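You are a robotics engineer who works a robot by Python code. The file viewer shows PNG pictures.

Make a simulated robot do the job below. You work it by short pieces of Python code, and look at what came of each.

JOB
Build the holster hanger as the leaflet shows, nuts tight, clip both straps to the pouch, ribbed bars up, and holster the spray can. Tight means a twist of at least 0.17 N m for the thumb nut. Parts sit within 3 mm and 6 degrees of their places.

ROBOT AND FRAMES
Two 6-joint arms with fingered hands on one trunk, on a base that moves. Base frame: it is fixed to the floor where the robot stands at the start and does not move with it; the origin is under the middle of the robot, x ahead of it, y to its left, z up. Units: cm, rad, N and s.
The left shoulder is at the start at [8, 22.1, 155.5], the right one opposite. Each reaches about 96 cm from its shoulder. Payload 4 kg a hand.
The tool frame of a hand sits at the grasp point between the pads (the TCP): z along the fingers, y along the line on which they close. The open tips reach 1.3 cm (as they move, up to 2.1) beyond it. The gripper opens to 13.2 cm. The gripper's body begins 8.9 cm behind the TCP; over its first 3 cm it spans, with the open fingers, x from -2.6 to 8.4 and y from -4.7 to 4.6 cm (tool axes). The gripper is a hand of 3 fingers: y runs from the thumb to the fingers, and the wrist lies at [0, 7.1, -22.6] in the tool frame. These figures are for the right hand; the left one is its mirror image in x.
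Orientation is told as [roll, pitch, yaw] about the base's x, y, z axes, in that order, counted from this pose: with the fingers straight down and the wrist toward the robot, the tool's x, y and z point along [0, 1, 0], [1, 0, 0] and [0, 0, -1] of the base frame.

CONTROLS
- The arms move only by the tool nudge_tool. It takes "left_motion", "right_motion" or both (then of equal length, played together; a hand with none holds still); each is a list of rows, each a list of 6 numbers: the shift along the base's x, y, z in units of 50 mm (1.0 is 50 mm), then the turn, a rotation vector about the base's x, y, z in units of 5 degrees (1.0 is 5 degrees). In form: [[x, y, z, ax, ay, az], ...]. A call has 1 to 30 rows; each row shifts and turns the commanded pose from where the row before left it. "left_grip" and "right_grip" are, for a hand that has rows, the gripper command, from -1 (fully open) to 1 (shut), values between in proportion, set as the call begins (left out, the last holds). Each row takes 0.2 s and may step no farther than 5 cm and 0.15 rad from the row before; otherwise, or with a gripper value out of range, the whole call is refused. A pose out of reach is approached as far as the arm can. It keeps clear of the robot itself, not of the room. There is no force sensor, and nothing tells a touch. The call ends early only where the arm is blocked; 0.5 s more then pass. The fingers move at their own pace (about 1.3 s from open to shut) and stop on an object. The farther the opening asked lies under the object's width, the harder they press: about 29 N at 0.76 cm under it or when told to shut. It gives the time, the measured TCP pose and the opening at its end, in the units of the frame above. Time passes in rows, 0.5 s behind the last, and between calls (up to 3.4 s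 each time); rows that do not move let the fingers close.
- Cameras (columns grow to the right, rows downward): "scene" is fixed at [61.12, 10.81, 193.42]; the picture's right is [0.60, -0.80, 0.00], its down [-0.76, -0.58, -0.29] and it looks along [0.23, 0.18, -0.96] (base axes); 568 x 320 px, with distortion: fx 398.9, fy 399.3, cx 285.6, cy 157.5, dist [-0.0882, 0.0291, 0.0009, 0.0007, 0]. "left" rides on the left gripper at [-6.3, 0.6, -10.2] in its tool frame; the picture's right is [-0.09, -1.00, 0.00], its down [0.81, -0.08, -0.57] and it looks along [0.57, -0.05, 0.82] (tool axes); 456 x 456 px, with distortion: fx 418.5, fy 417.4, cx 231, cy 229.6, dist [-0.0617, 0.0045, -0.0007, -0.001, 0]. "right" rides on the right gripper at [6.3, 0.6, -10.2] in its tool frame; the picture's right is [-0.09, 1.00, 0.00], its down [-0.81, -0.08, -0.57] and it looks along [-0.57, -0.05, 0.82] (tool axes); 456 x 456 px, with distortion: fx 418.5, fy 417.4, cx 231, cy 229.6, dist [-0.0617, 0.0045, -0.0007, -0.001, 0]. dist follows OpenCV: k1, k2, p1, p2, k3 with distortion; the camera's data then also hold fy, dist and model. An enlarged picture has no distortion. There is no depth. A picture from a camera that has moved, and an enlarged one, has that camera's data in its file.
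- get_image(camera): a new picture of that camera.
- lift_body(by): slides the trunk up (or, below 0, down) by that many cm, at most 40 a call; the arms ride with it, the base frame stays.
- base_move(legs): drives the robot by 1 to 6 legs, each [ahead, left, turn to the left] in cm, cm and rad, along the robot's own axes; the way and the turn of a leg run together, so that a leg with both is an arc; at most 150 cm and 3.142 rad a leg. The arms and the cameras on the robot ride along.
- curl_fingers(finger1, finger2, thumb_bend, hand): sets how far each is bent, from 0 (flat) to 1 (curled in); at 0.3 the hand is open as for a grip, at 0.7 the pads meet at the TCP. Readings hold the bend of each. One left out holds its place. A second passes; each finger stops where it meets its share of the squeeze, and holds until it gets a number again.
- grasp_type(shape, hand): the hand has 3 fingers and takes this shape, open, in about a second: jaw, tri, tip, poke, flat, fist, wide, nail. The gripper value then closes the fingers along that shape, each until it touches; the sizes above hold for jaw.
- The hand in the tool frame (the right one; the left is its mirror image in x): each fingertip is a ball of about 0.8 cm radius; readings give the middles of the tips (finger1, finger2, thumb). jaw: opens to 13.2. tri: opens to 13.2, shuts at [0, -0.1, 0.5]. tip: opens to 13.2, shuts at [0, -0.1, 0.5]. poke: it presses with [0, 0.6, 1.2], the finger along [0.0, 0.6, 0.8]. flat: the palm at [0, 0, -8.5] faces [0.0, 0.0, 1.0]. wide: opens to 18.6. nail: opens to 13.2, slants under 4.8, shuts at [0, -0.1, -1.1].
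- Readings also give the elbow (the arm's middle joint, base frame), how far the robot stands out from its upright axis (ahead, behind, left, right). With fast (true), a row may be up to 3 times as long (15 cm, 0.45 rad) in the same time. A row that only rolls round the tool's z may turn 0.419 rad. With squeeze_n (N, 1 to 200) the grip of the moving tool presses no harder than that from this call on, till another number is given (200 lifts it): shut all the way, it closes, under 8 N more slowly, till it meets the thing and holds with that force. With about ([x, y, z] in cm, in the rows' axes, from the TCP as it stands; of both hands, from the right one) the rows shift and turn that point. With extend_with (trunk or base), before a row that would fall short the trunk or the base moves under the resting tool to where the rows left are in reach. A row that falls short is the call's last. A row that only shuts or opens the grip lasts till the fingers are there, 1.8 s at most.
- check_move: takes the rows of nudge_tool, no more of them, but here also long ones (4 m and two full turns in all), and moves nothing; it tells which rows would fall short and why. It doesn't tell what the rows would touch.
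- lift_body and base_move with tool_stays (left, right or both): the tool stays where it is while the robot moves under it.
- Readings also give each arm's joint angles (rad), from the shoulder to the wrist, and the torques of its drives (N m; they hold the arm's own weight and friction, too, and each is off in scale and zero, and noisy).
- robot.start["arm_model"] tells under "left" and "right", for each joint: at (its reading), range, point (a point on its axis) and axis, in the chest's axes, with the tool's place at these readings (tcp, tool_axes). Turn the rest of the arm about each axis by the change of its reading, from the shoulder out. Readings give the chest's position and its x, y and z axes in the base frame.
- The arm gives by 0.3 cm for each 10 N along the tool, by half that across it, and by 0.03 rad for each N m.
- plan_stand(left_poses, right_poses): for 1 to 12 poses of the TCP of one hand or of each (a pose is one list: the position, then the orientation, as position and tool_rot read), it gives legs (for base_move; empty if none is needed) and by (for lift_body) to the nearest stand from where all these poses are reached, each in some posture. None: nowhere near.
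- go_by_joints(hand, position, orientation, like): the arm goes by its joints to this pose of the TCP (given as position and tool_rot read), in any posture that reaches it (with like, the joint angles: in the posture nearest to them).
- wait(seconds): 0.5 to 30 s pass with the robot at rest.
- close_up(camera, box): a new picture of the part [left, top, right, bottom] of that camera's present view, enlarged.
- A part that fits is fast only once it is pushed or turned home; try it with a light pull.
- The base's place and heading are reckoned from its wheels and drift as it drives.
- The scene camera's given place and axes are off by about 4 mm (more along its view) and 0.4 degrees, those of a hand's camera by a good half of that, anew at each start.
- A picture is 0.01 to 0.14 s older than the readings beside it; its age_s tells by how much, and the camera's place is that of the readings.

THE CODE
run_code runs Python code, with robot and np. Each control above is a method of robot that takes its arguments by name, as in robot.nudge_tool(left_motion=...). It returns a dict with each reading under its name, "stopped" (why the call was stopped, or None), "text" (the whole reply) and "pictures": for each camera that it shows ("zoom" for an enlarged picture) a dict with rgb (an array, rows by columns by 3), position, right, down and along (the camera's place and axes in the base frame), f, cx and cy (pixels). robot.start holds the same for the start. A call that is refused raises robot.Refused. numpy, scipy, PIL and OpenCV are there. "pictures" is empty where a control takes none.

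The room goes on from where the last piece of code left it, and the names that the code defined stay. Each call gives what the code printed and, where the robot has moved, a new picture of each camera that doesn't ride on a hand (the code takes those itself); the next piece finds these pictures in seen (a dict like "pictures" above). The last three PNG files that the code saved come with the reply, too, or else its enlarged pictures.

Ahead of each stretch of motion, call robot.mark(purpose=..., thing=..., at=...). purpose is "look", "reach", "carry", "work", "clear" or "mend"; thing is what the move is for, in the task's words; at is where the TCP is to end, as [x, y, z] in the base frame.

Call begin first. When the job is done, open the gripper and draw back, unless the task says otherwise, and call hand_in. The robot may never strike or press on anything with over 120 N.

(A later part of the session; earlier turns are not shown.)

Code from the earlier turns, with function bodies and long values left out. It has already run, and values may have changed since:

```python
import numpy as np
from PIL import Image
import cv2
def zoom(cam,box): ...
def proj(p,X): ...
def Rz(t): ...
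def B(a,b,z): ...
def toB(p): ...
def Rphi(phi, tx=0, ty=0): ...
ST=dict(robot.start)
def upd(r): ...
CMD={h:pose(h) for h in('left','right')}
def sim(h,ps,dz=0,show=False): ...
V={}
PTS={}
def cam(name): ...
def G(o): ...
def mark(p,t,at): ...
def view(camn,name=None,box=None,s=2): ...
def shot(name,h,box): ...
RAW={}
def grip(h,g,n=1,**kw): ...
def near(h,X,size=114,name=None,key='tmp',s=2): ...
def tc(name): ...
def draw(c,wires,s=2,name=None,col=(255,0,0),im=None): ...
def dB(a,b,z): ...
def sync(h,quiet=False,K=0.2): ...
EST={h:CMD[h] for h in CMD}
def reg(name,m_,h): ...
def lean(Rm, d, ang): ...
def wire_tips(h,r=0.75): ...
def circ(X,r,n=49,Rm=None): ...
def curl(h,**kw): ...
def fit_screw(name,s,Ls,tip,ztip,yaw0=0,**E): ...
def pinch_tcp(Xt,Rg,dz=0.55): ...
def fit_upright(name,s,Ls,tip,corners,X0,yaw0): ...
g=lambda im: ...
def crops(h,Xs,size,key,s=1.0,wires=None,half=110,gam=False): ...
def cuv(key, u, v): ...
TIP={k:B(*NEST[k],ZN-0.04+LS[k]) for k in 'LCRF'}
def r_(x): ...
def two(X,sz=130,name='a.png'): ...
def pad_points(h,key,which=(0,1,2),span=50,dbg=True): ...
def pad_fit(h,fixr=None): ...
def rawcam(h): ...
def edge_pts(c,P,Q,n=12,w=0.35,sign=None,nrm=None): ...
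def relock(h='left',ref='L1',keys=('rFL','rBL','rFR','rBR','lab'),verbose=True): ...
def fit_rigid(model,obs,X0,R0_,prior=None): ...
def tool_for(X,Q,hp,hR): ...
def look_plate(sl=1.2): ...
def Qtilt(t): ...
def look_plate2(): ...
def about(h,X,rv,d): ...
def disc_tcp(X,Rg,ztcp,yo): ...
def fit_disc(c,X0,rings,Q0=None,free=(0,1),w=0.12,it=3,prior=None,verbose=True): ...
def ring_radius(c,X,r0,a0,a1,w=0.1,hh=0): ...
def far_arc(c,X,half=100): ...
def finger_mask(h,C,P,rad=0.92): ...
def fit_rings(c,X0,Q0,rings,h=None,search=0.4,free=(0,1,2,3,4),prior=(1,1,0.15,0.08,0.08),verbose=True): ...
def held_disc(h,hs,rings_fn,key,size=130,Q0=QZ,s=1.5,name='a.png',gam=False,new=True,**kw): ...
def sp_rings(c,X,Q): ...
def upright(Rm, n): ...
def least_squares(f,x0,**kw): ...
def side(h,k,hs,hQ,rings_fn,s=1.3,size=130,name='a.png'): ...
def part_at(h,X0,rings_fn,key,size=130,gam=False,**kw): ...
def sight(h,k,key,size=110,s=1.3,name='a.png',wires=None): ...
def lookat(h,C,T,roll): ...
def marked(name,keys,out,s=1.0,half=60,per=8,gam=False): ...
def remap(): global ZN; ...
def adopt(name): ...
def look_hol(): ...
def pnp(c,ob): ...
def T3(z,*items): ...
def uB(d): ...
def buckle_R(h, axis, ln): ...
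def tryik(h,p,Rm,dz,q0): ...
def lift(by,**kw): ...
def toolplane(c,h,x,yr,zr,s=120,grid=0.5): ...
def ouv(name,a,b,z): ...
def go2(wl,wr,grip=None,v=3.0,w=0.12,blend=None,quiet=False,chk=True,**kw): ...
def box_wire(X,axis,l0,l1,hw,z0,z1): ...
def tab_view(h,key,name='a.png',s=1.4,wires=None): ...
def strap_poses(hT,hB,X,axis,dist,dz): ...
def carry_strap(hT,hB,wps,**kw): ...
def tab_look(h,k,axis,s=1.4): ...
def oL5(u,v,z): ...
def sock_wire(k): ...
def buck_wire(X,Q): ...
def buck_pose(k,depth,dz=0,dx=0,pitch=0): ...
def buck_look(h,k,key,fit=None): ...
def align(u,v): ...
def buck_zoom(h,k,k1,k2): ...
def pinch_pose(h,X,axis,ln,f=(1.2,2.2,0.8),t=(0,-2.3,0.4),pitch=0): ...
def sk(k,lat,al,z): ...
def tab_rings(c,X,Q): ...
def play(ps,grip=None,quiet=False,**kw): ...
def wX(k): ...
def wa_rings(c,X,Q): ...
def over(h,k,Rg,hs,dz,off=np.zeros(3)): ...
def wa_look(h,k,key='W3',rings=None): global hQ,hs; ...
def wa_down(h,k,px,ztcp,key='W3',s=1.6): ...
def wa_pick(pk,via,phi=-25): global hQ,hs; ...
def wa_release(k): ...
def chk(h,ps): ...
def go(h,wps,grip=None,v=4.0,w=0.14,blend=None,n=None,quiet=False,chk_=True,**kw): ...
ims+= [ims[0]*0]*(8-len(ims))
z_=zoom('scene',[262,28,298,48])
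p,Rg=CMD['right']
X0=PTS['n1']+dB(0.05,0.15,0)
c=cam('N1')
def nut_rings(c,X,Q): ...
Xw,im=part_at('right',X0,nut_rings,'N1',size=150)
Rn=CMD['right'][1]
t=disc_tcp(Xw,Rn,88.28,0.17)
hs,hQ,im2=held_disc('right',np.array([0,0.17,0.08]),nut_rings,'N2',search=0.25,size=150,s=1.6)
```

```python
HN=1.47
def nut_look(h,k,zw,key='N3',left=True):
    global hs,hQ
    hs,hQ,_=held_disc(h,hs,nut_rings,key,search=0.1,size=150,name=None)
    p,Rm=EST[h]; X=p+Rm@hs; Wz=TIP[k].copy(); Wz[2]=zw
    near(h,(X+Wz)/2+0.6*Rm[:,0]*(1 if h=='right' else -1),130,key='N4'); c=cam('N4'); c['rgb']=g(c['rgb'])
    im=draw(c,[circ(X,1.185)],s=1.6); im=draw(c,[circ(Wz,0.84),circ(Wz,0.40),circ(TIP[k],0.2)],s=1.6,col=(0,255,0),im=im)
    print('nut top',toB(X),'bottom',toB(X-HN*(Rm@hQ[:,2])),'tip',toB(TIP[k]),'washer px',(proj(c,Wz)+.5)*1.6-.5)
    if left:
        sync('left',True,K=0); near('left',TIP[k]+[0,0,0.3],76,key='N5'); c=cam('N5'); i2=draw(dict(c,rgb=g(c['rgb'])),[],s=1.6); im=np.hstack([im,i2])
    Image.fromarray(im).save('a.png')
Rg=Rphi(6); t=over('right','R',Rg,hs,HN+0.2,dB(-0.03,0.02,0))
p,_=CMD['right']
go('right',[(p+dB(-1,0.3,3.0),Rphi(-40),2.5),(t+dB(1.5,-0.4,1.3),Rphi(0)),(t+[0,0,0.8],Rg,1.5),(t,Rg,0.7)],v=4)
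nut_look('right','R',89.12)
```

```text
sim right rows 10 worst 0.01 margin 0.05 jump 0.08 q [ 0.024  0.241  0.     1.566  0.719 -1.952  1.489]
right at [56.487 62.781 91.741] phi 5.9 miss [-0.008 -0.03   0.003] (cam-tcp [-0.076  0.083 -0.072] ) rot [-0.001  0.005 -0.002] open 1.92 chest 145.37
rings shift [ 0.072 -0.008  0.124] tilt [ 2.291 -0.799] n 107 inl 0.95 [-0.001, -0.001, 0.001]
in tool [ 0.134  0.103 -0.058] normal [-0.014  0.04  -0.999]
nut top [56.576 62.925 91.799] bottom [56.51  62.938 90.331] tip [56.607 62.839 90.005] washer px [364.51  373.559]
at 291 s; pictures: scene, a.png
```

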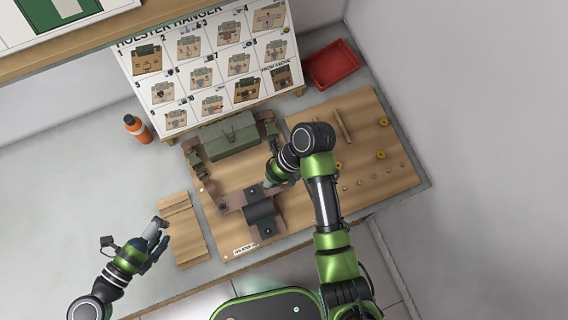

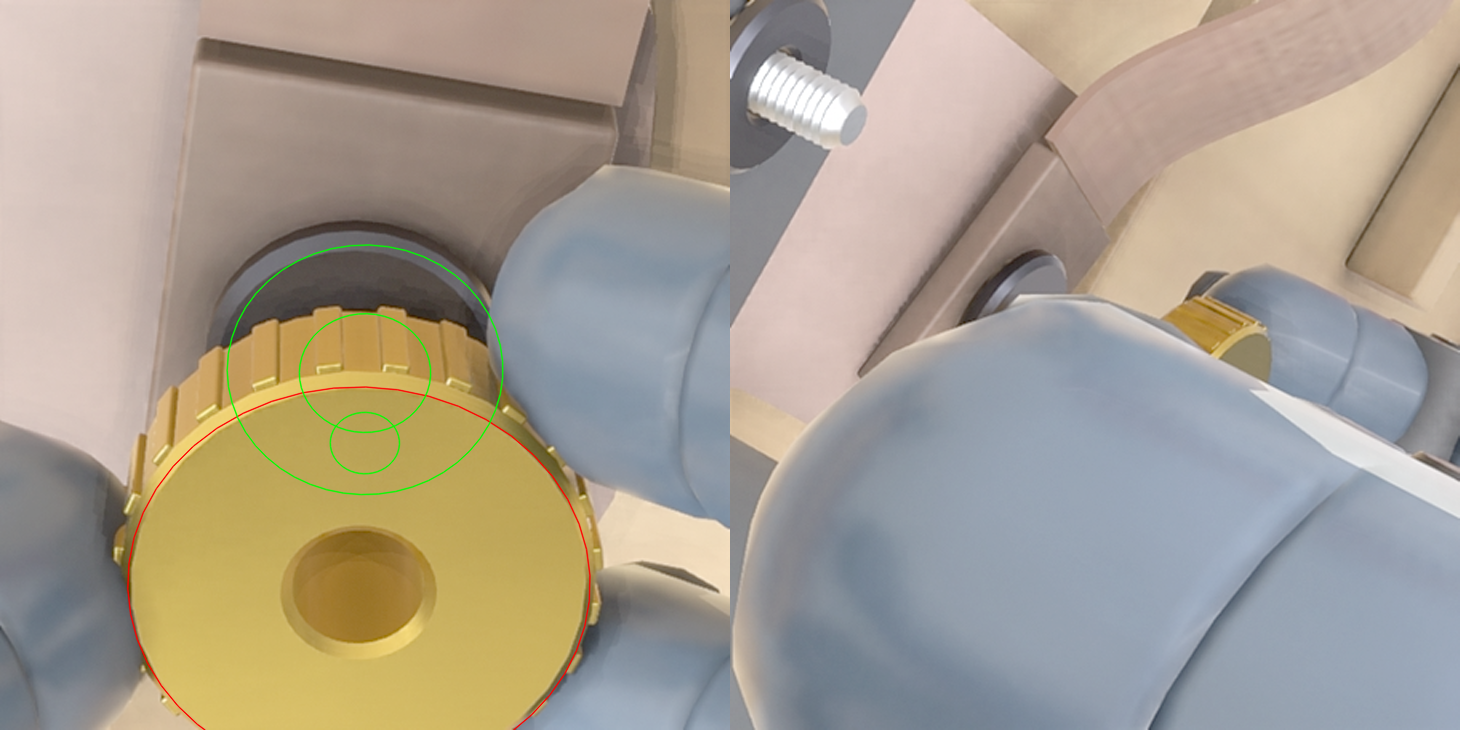

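```python
mark('look','thumb nut',CMD['left'][0])
upd(robot.grasp_type(shape='jaw',hand='left'))
def nut_look(h,k,zw,key='N3',left=True,hz=0.09):
    global hs,hQ
    hs0=hs.copy(); d=hs0-tc('N2')['position']; hs0=hs0+d*(hz-hs0[2])/d[2]
    hs,hQ,_=held_disc(h,hs0,nut_rings,key,search=0.1,size=150,name=None,free=(0,1))
    p,Rm=EST[h]; X=p+Rm@hs; Wz=TIP[k].copy(); Wz[2]=zw
    near(h,(X+Wz)/2+0.6*Rm[:,0]*(1 if h=='right' else -1),130,key='N4'); c=cam('N4'); c['rgb']=g(c['rgb'])
    im=draw(c,[circ(X,1.185)],s=1.6); im=draw(c,[circ(Wz,0.84),circ(Wz,0.40),circ(TIP[k],0.2)],s=1.6,col=(0,255,0),im=im)
    print('nut top',toB(X),'tip',toB(TIP[k]),'washer px',(proj(c,Wz)+.5)*1.6-.5)
    if left:
        sync('left',True,K=0); near('left',TIP[k]+[0,0,0.3],60,key='N5'); c=cam('N5'); i2=draw(dict(c,rgb=g(c['rgb'])),[],s=1.6); im=np.hstack([im,i2])
    Image.fromarray(im).save('a.png')
sync('right',True,K=0)
nut_look('right','R',89.12)
```

```text
rings shift [-0.001  0.001  0.   ] tilt [0. 0.] n 109 inl 0.94 [0.008, 0.008, 0.006]
in tool [0.042 0.093 0.09 ] normal [ 0.  0. -1.]
nut top [56.575 62.832 91.651] tip [56.607 62.839 90.005] washer px [367.745 369.618]
at 292 s; pictures: scene, a.png
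```

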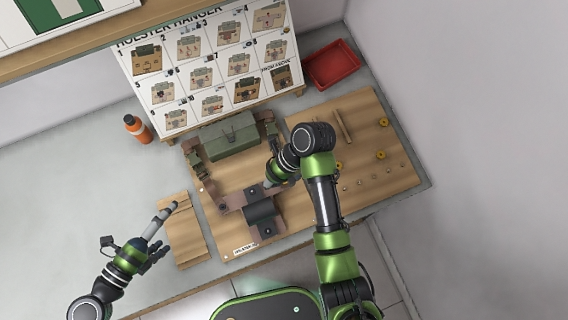

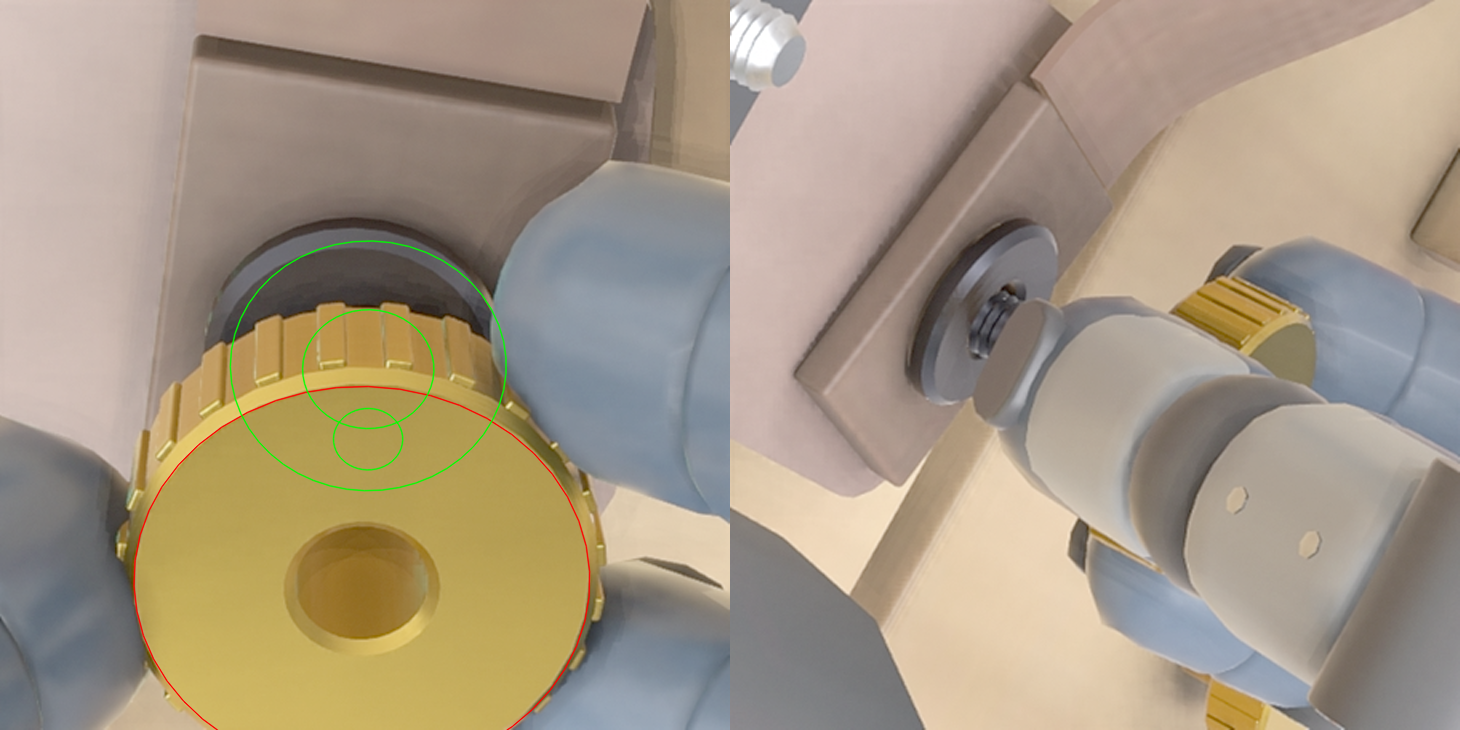

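```python
print(ST['right_joint torques'])
p,Rg=CMD['right']; t=p+dB(-0.09,0,-0.42)
mark('carry','thumb nut',t)
go('right',[(p+dB(-0.09,0,-0.1),Rg),(t,Rg)],v=0.25,blend=0); print(ST['right_joint torques'],ST['right_fingertips'])
nut_look('right','R',89.12)
```

```text
[-1.22, 14.31, -0.38, 8.64, 0.66, 0.04, 0.47]
right at [56.389 62.788 91.32 ] phi 5.8 miss [-0.041  0.034 -0.006] (cam-tcp [ 0.022  0.026 -0.01 ] ) rot [-0.001  0.004 -0.004] open 1.92 chest 145.37
[-2.21, 14.2, -0.15, 8.36, 0.66, 0.24, 0.43] [[1.24, 1.64, 0.5], [-1.21, 1.58, 0.52], [-0.05, -1.79, 0.31]]
rings shift [ 0.003 -0.001  0.   ] tilt [0. 0.] n 107 inl 0.95 [0.008, 0.008, 0.006]
in tool [0.044 0.095 0.09 ] normal [ 0.  0. -1.]
nut top [56.478 62.841 91.23 ] tip [56.607 62.839 90.005] washer px [376.059 385.389]
at 292 s; pictures: scene, a.png
```

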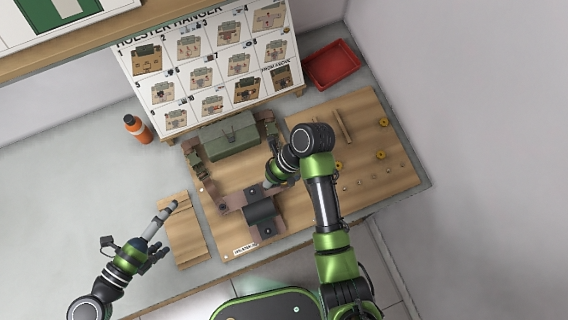

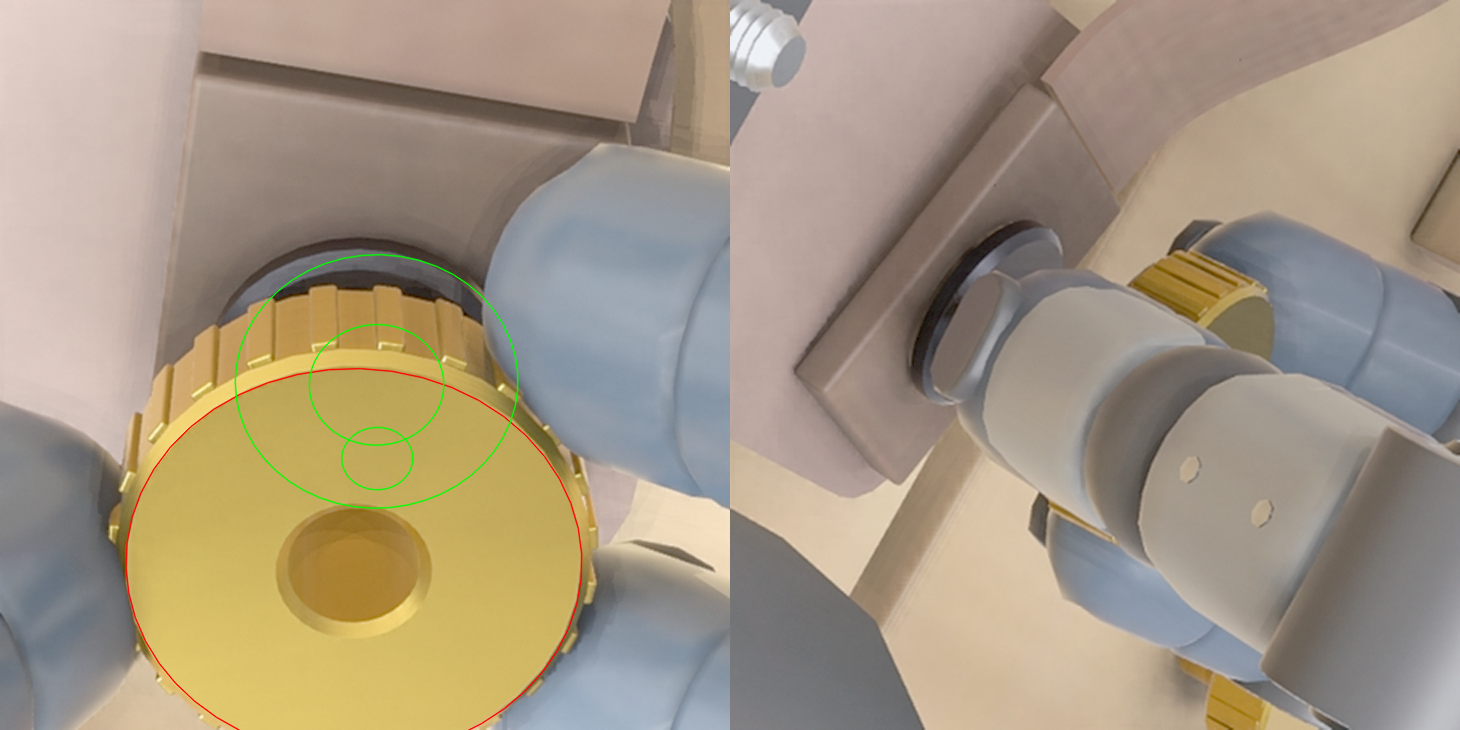

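```python
p,Rg=CMD['right']; t=p+dB(0.02,0,-0.25)
go('right',[(t,Rg)],v=0.25,blend=0); print(ST['right_joint torques'],ST['right_fingertips'])
nut_look('right','R',89.12)
```

```text
right at [56.4   62.796 91.076] phi 5.8 miss [-0.045  0.039  0.03 ] (cam-tcp [-0.163  0.121 -0.019] ) rot [-0.001  0.004 -0.003] open 1.92 chest 145.37
[-2.26, 14.2, 0.59, 8.5, 0.5, 0.21, 0.43] [[1.24, 1.64, 0.5], [-1.21, 1.58, 0.52], [-0.05, -1.79, 0.31]]
rings shift [-0.002  0.003  0.   ] tilt [0. 0.] n 110 inl 0.95 [0.004, 0.004, 0.007]
in tool [0.042 0.092 0.09 ] normal [ 0.  0. -1.]
nut top [56.487 62.846 90.986] tip [56.607 62.839 90.005] washer px [357.607 387.767]
at 293 s; pictures: scene, a.png
```

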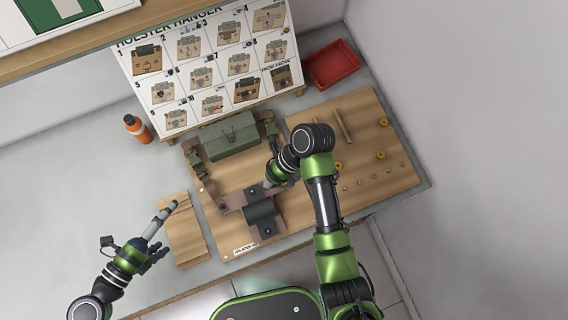

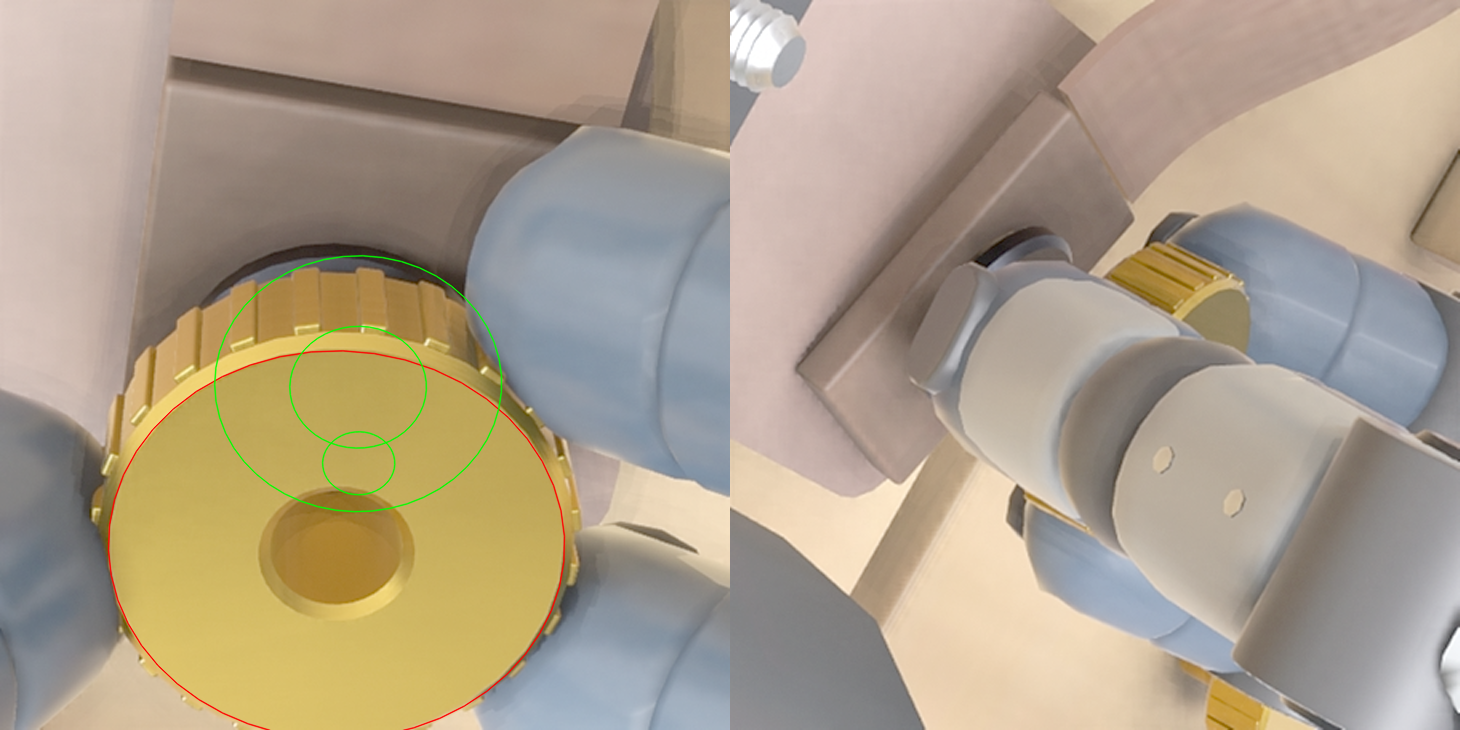

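```python
p,Rg=CMD['right']; t=p+dB(0.0,0.03,-0.2)
go('right',[(t,Rg)],v=0.25,blend=0); print(ST['right_joint torques'],ST['right_fingertips'])
nut_look('right','R',89.12)
```

```text
right at [56.392 62.814 90.893] phi 5.7 miss [-0.037 -0.056  0.083] (cam-tcp [-0.099 -0.071 -0.001] ) rot [-0.     0.002 -0.003] open 1.95 chest 145.37
[-0.83, 13.65, 0.18, 8.42, 0.67, 0.19, 0.34] [[1.18, 1.61, 0.48], [-1.17, 1.48, 0.54], [-0.05, -1.79, 0.31]]
rings shift [-0.032  0.027  0.   ] tilt [0. 0.] n 105 inl 0.95 [0.003, 0.003, 0.007]
in tool [0.009 0.065 0.09 ] normal [ 0.  0. -1.]
nut top [56.455 62.83  90.803] tip [56.607 62.839 90.005] washer px [367.925 426.427]
at 294 s; pictures: scene, a.png
```

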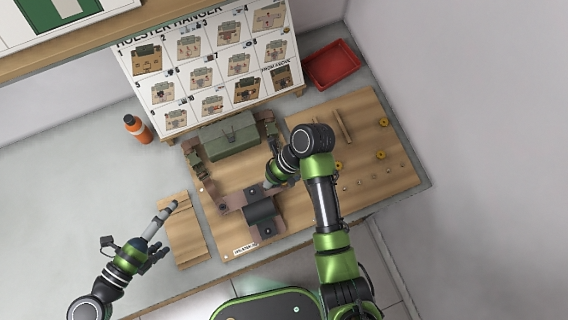

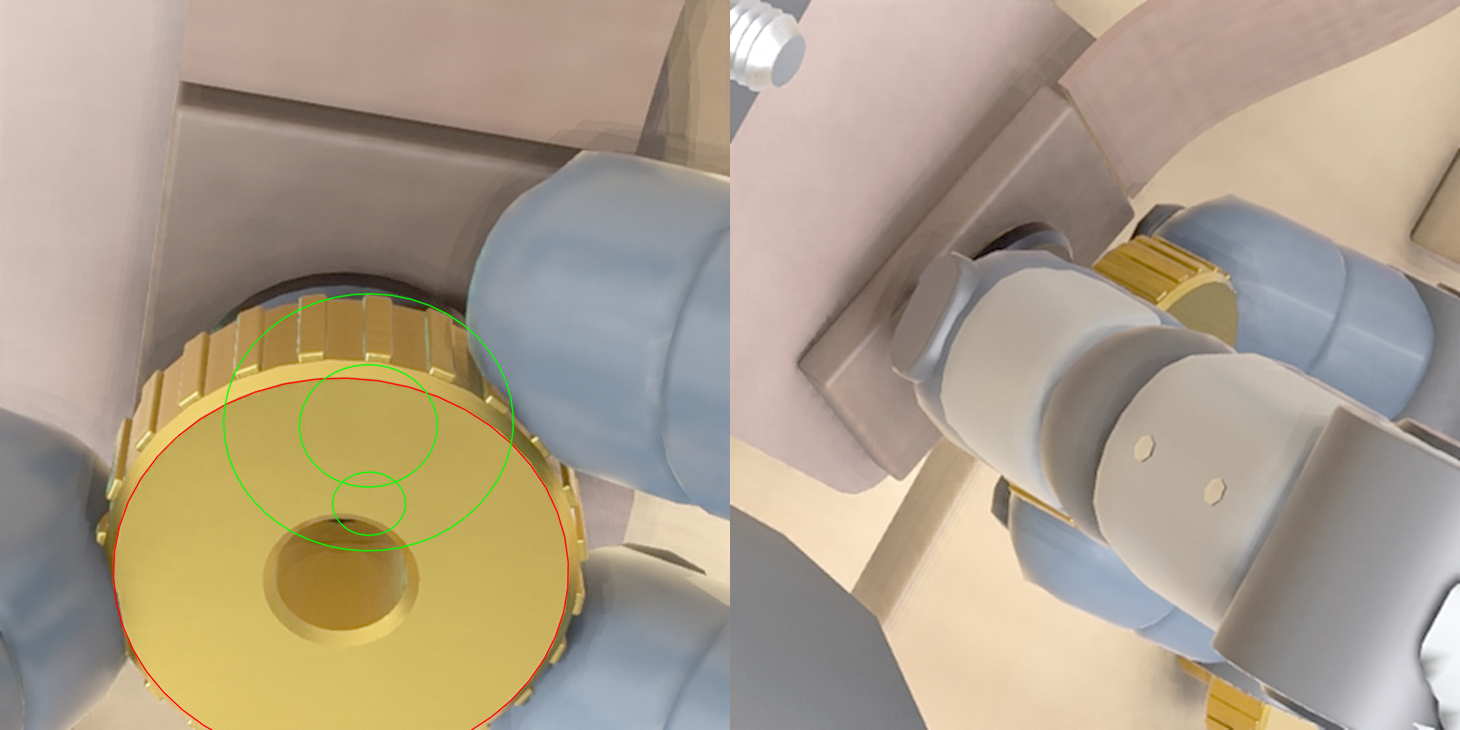

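```python
def twist(h,deg,dz=0,ax=np.array([0.02,0.08,0]),step=0.15,**kw):
    p,Rm=CMD[h]; X=p+Rm@ax; n=max(1,int(np.ceil(abs(np.radians(deg))/step-1e-6))); ps=[]
    for k in range(1,n+1):
        Q=Rz(np.radians(deg)*k/n); ps.append((X+Q@(p-X)+[0,0,dz*k/n],Q@Rm))
    assert sim(h,ps)
    if step>0.15: kw['fast']=True
    play({h:ps},kw.pop('grip',None),quiet=True,**kw); sync(h,K=0); print('torq',ST[h+'_joint torques'],'tips',ST[h+'_fingertips'])
mark('work','thumb nut',CMD['right'][0])
twist('right',-46,-0.03,step=0.14)
nut_look('right','R',89.12)
```

```text
sim right rows 6 worst 0.00 margin 0.15 jump 0.12 q [ 0.011  0.092  0.     1.732  0.602 -1.461  2.125]
right at [56.396 62.879 90.863] phi -40.0 miss [-0.014 -0.015 -0.015] (cam-tcp [ 0.057  0.112 -0.065] ) rot [-0.006  0.001  0.003] open 1.92 chest 145.37
torq [-1.86, 9.95, 0.07, 8.87, 0.51, 0.38, 0.57] tips [[1.18, 1.61, 0.48], [-1.24, 1.49, 0.37], [0.01, -1.76, 0.41]]
rings shift [ 0.004 -0.018  0.   ] tilt [0. 0.] n 113 inl 0.98 [0.004, 0.004, 0.006]
in tool [0.013 0.082 0.09 ] normal [ 0.  0. -1.]
nut top [56.467 62.836 90.773] tip [56.607 62.839 90.005] washer px [374.184 391.422]
at 295 s; pictures: scene, a.png
```

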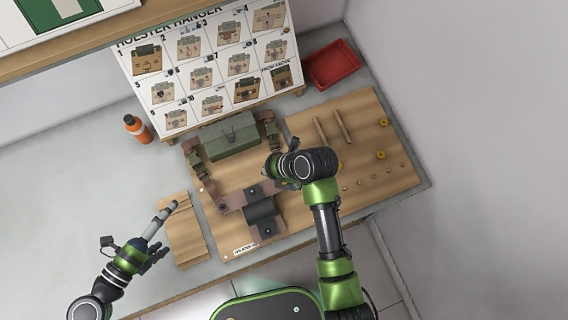

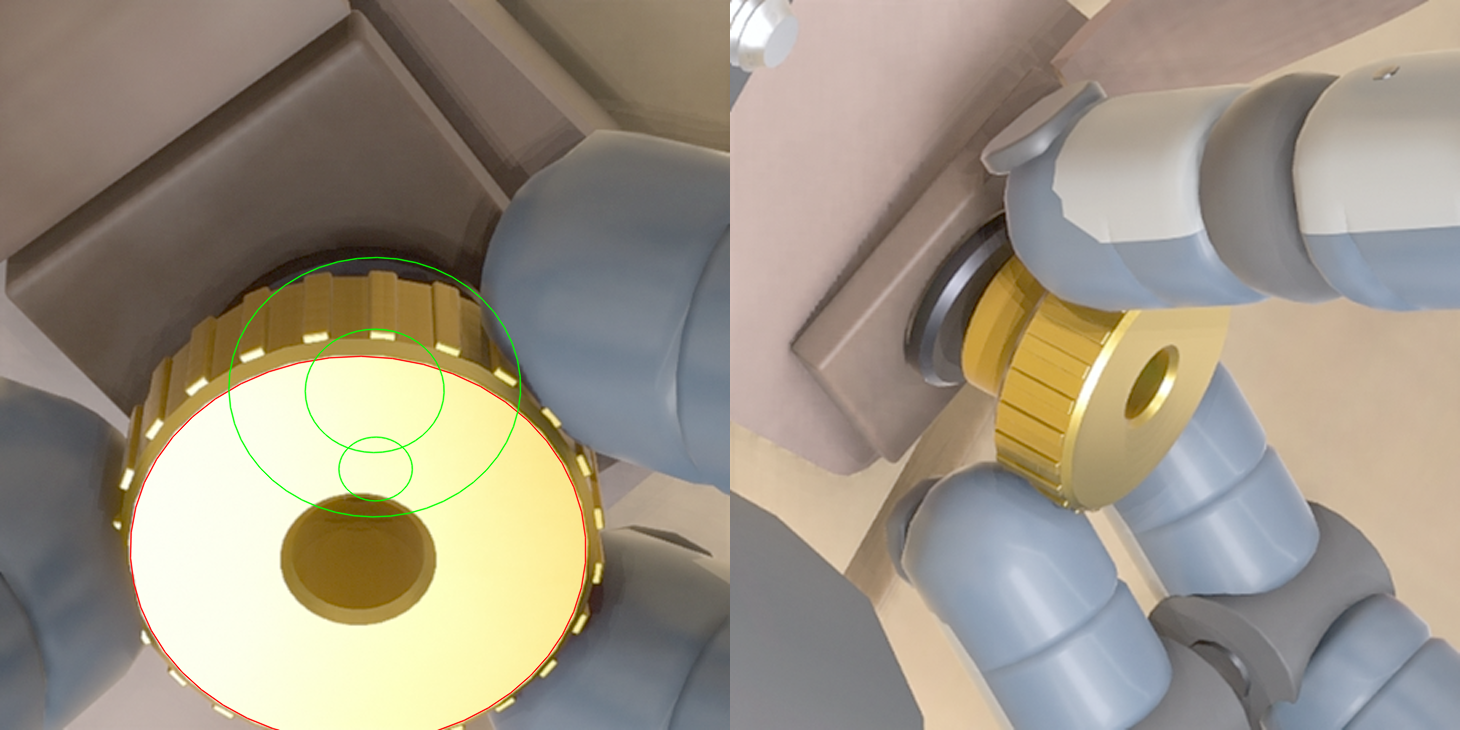

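```python
SB={}
def sideview(k,key,name=None,s=1.6):
    if k not in SB:
        uv=proj(RAW['left'],TIP[k]+[0,0,0.2]); hw=30 if k in 'R' else 38; SB[k]=[int(uv[0])-hw,int(uv[1])-hw,int(uv[0])+hw,int(uv[1])+hw]
    shot(key,'left',SB[k]); im=cv2.resize(g(V[key]['rgb']),None,fx=s,fy=s,interpolation=cv2.INTER_CUBIC)
    if name: Image.fromarray(im).save(name)
    return im
i1=sideview('R','SV1')
p,Rg=CMD['right']
go('right',[(p+[0,0,-0.18],Rg)],v=0.25,blend=0); print(ST['right_joint torques'],ST['right_fingertips'])
i2=sideview('R','SV2'); Image.fromarray(np.hstack([i1,i2])).save('b.png')
hs,hQ,_=held_disc('right',hs,nut_rings,'N3',search=0.1,size=150,free=(0,1))
```

```text
right at [56.399 62.873 90.712] phi -40.0 miss [ 0.016 -0.03   0.148] (cam-tcp [ 0.052  0.116 -0.059] ) rot [-0.005  0.001  0.004] open 1.92 chest 145.37
[-1.14, 9.49, 0.55, 8.06, 0.32, 0.29, 0.47] [[1.18, 1.61, 0.48], [-1.24, 1.49, 0.37], [0.01, -1.76, 0.41]]
rings shift [-0.007  0.008  0.   ] tilt [0. 0.] n 114 inl 1.00 [0.005, 0.005, 0.007]
in tool [0.006 0.074 0.09 ] normal [ 0.  0. -1.]
at 296 s; pictures: scene, b.png, a.png
```

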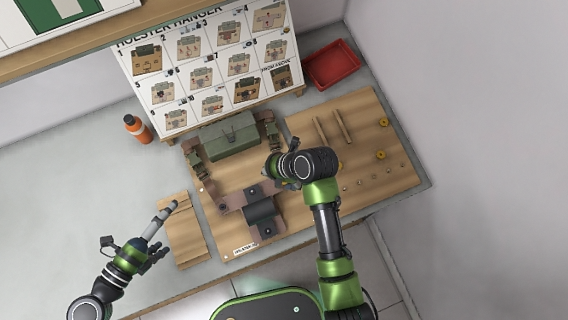

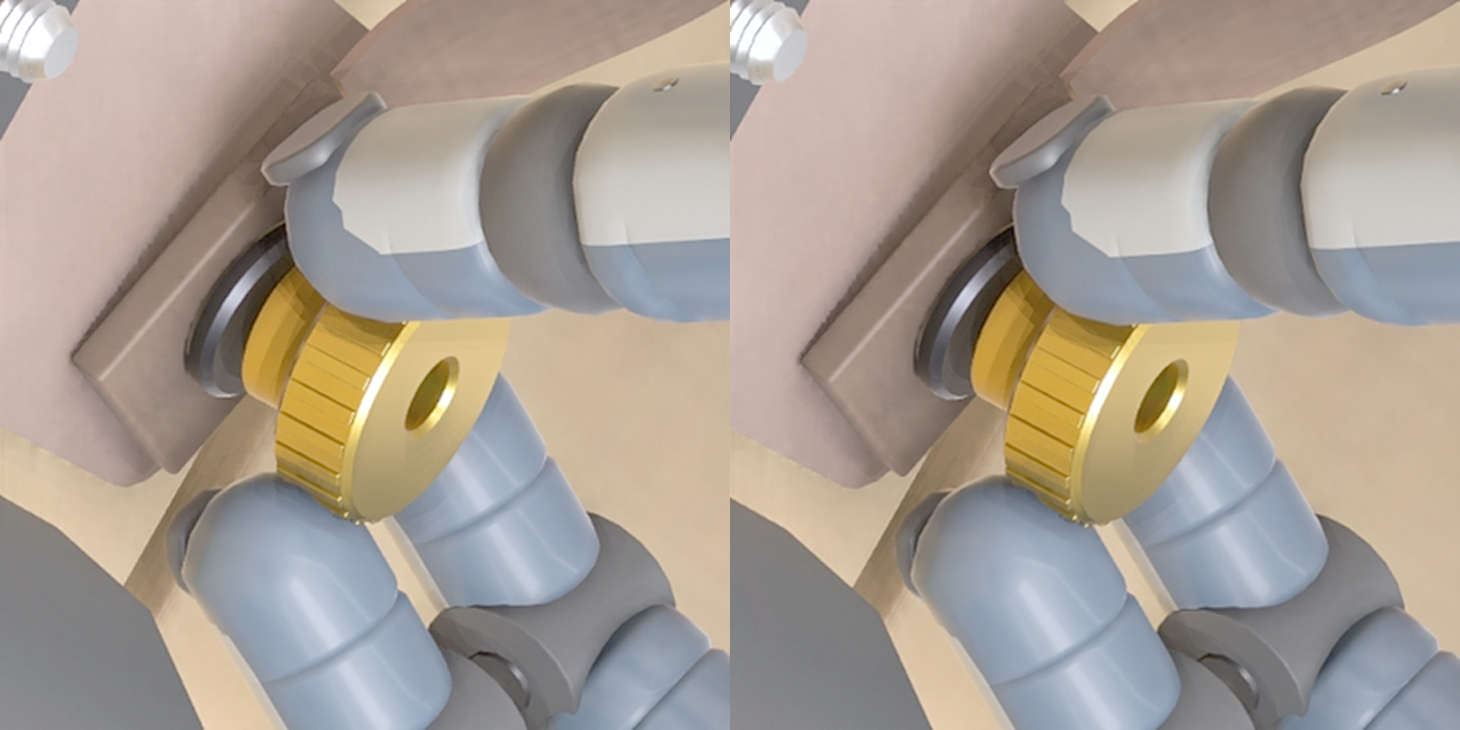

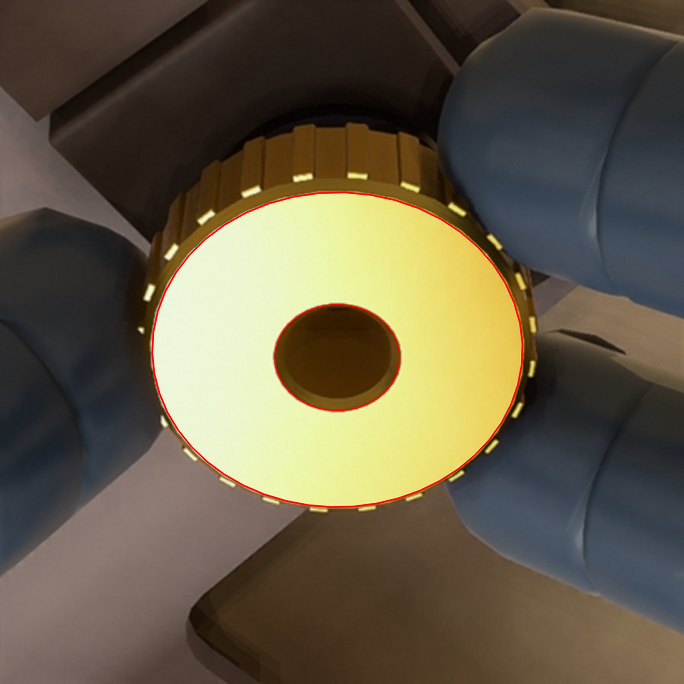

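```python
p,Rg=CMD['right']; NX=p+Rg@np.array([0.01,0.08,0]); NX[2]=90.82; print(toB(NX))
NAIL=np.array([0,-2.37,1.57])
def nail_tcp(C,Rg,ang,r,z): X=C+r*uB(ang); X[2]=z; return X-Rg@NAIL
a0=-40+180
t=nail_tcp(NX,Rg,a0,0.8,NX[2]-0.12)
mark('work','thumb nut',t)
go('right',[(p+[0,0,0.18],Rg)],n=2,grip=G(2.8),quiet=True)
go('right',[(p+[0,0,2.0],Rg,1.0),(t+[0,0,0.55],Rg,1.0),(t,Rg,0.35)],blend=0.5)
print(ST['right_joint torques'],ST['right_fingertips'])
i3=sideview('R','SV3'); near('right',NX,170,key='N6'); i4=cv2.resize(V['N6']['rgb'],i3.shape[:2]); Image.fromarray(np.hstack([i3,i4])).save('b.png')
```

```text
[56.466 62.829 90.82 ]
sim right rows 6 worst 0.01 margin 0.48 jump 0.02 q [ 0.047  0.08   0.     1.789  0.613 -1.518  2.121]
right at [57.654 61.846 92.276] phi -40.0 miss [-0.085  0.15   0.057] (cam-tcp [ 0.051  0.16  -0.078] ) rot [-0.001  0.001  0.003] open 2.9 chest 145.38
[-0.89, 9.4, 0.2, 7.84, 0.29, 0.46, 0.38] [[1.27, 2.22, 0.52], [-1.17, 2.09, 0.54], [0.0, -2.23, 0.47]]
at 298 s; pictures: scene, b.png
```

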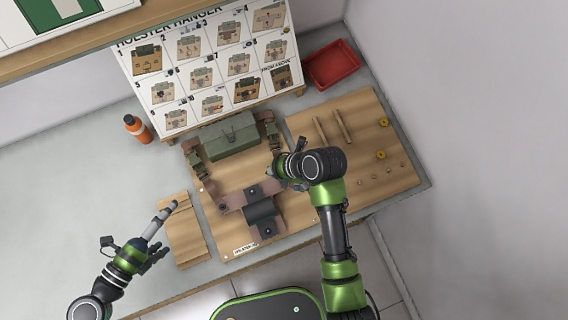

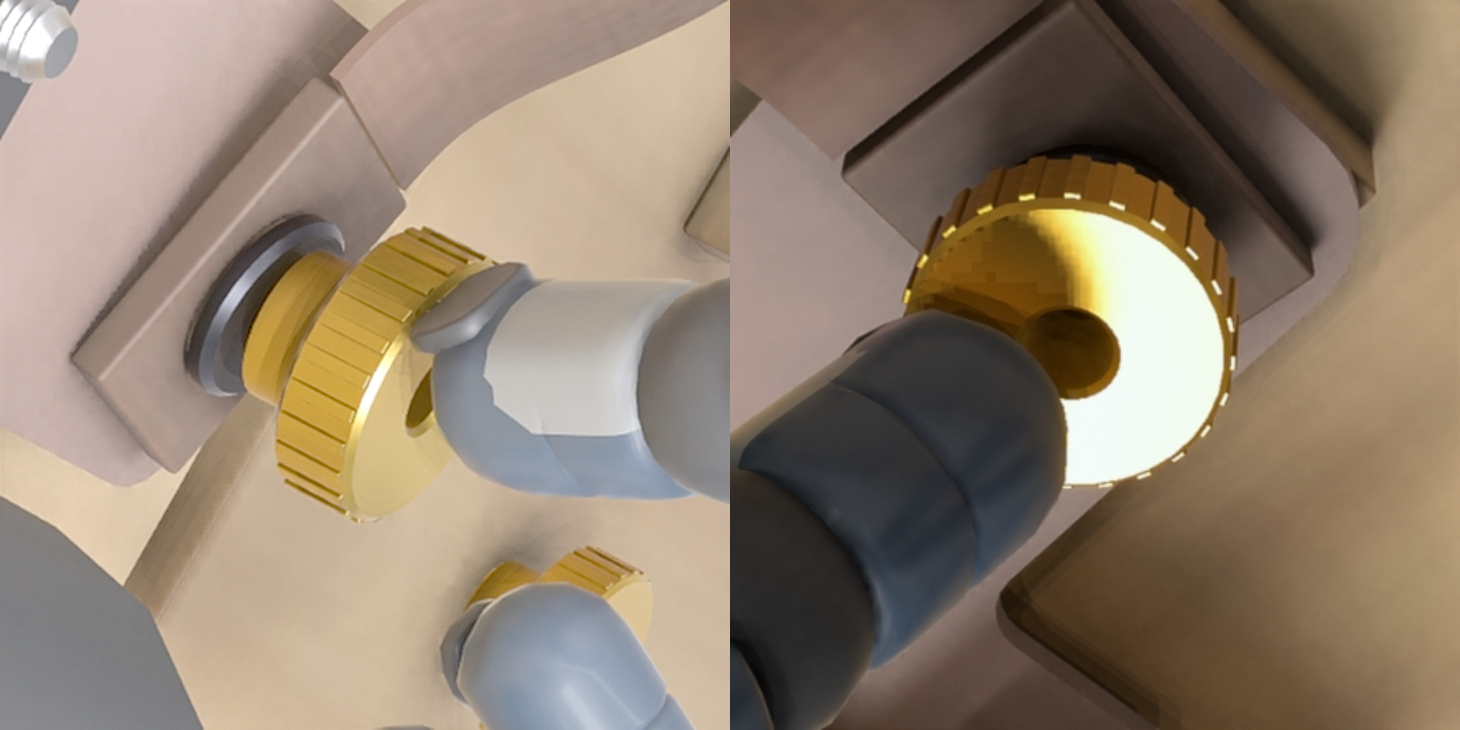

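```python
def crank(h,C,Rg,a0,turns,z0,z1,r=0.82,n=12):
    N=int(round(turns*n)); ps=[(nail_tcp(C,Rg,a0-360*k/n,r,z0+(z1-z0)*k/N),Rg) for k in range(1,N+1)]
    play({h:ps},quiet=True); sync(h,K=0); print('torq',ST[h+'_joint torques'],'tips',ST[h+'_fingertips'])
def nut_shift(k1,k2):
    # picture shift of the nut's yellow blob between two side views, along the image's up direction
    out=[]
    for k in(k1,k2):
        im=V[k]['rgb'].astype(float); m=((im[...,0]>1.25*im[...,2]+25)&(im[...,1]>1.5*im[...,2]+8)).astype(np.uint8); out.append(m)
    return out
NC=NX+0.08*uB(-40)
crank('right',NC,Rg,a0,1,NX[2]-0.14,NX[2]-0.24)
i4=sideview('R','SV4'); Image.fromarray(np.hstack([i3,i4])).save('b.png')
```

```text
right at [57.717 61.777 92.144] phi -40.0 miss [-0.025 -0.059  0.318] (cam-tcp [ 0.091  0.186 -0.076] ) rot [0.006 0.002 0.002] open 2.9 chest 145.29
torq [-0.8, 8.48, 0.28, 5.94, 0.18, 0.66, 0.24] tips [[1.27, 2.22, 0.52], [-1.17, 2.09, 0.54], [0.0, -2.38, 0.42]]
at 301 s; pictures: scene, b.png
```

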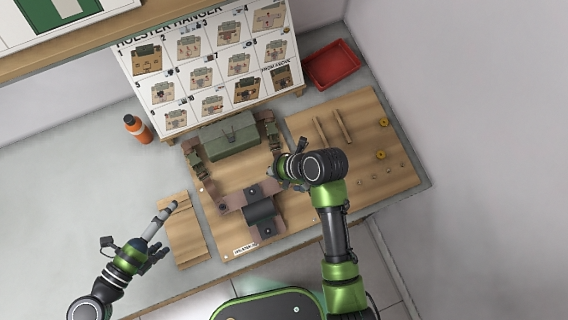

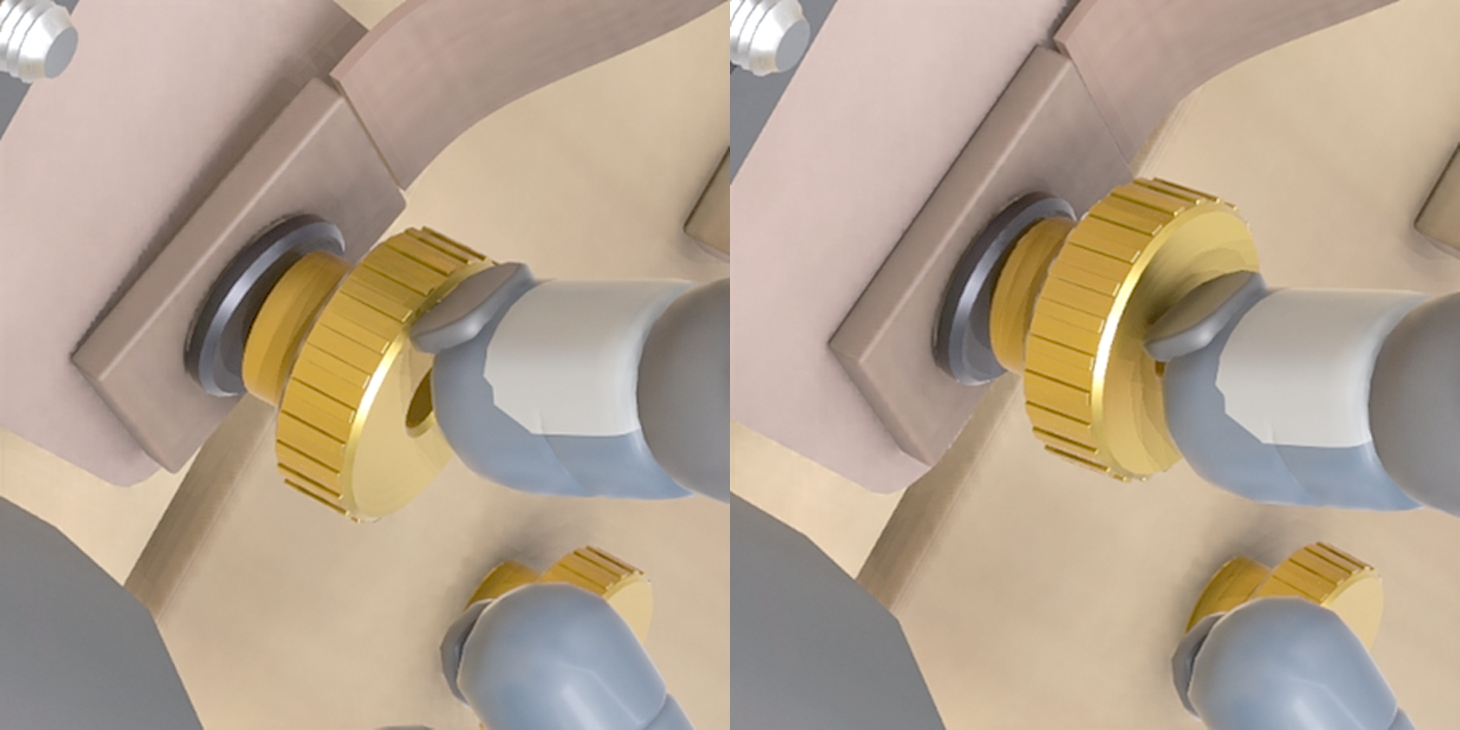

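```python
p,Rg=CMD['right']
mark('mend','thumb nut',p+[0,0,0.8])
go('right',[(p+[0,0,0.8],Rg)],v=0.4)
i5=sideview('R','SV5'); Image.fromarray(np.hstack([i3,i5])).save('b.png')
view('right','a.png',s=2);
```

```text
right at [57.701 61.779 92.937] phi -40.1 miss [-0.079  0.006 -0.035] (cam-tcp [-0.01   0.138 -0.101] ) rot [ 0.002 -0.002  0.001] open 2.97 chest 145.38
at 302 s; pictures: scene, b.png, a.png
```

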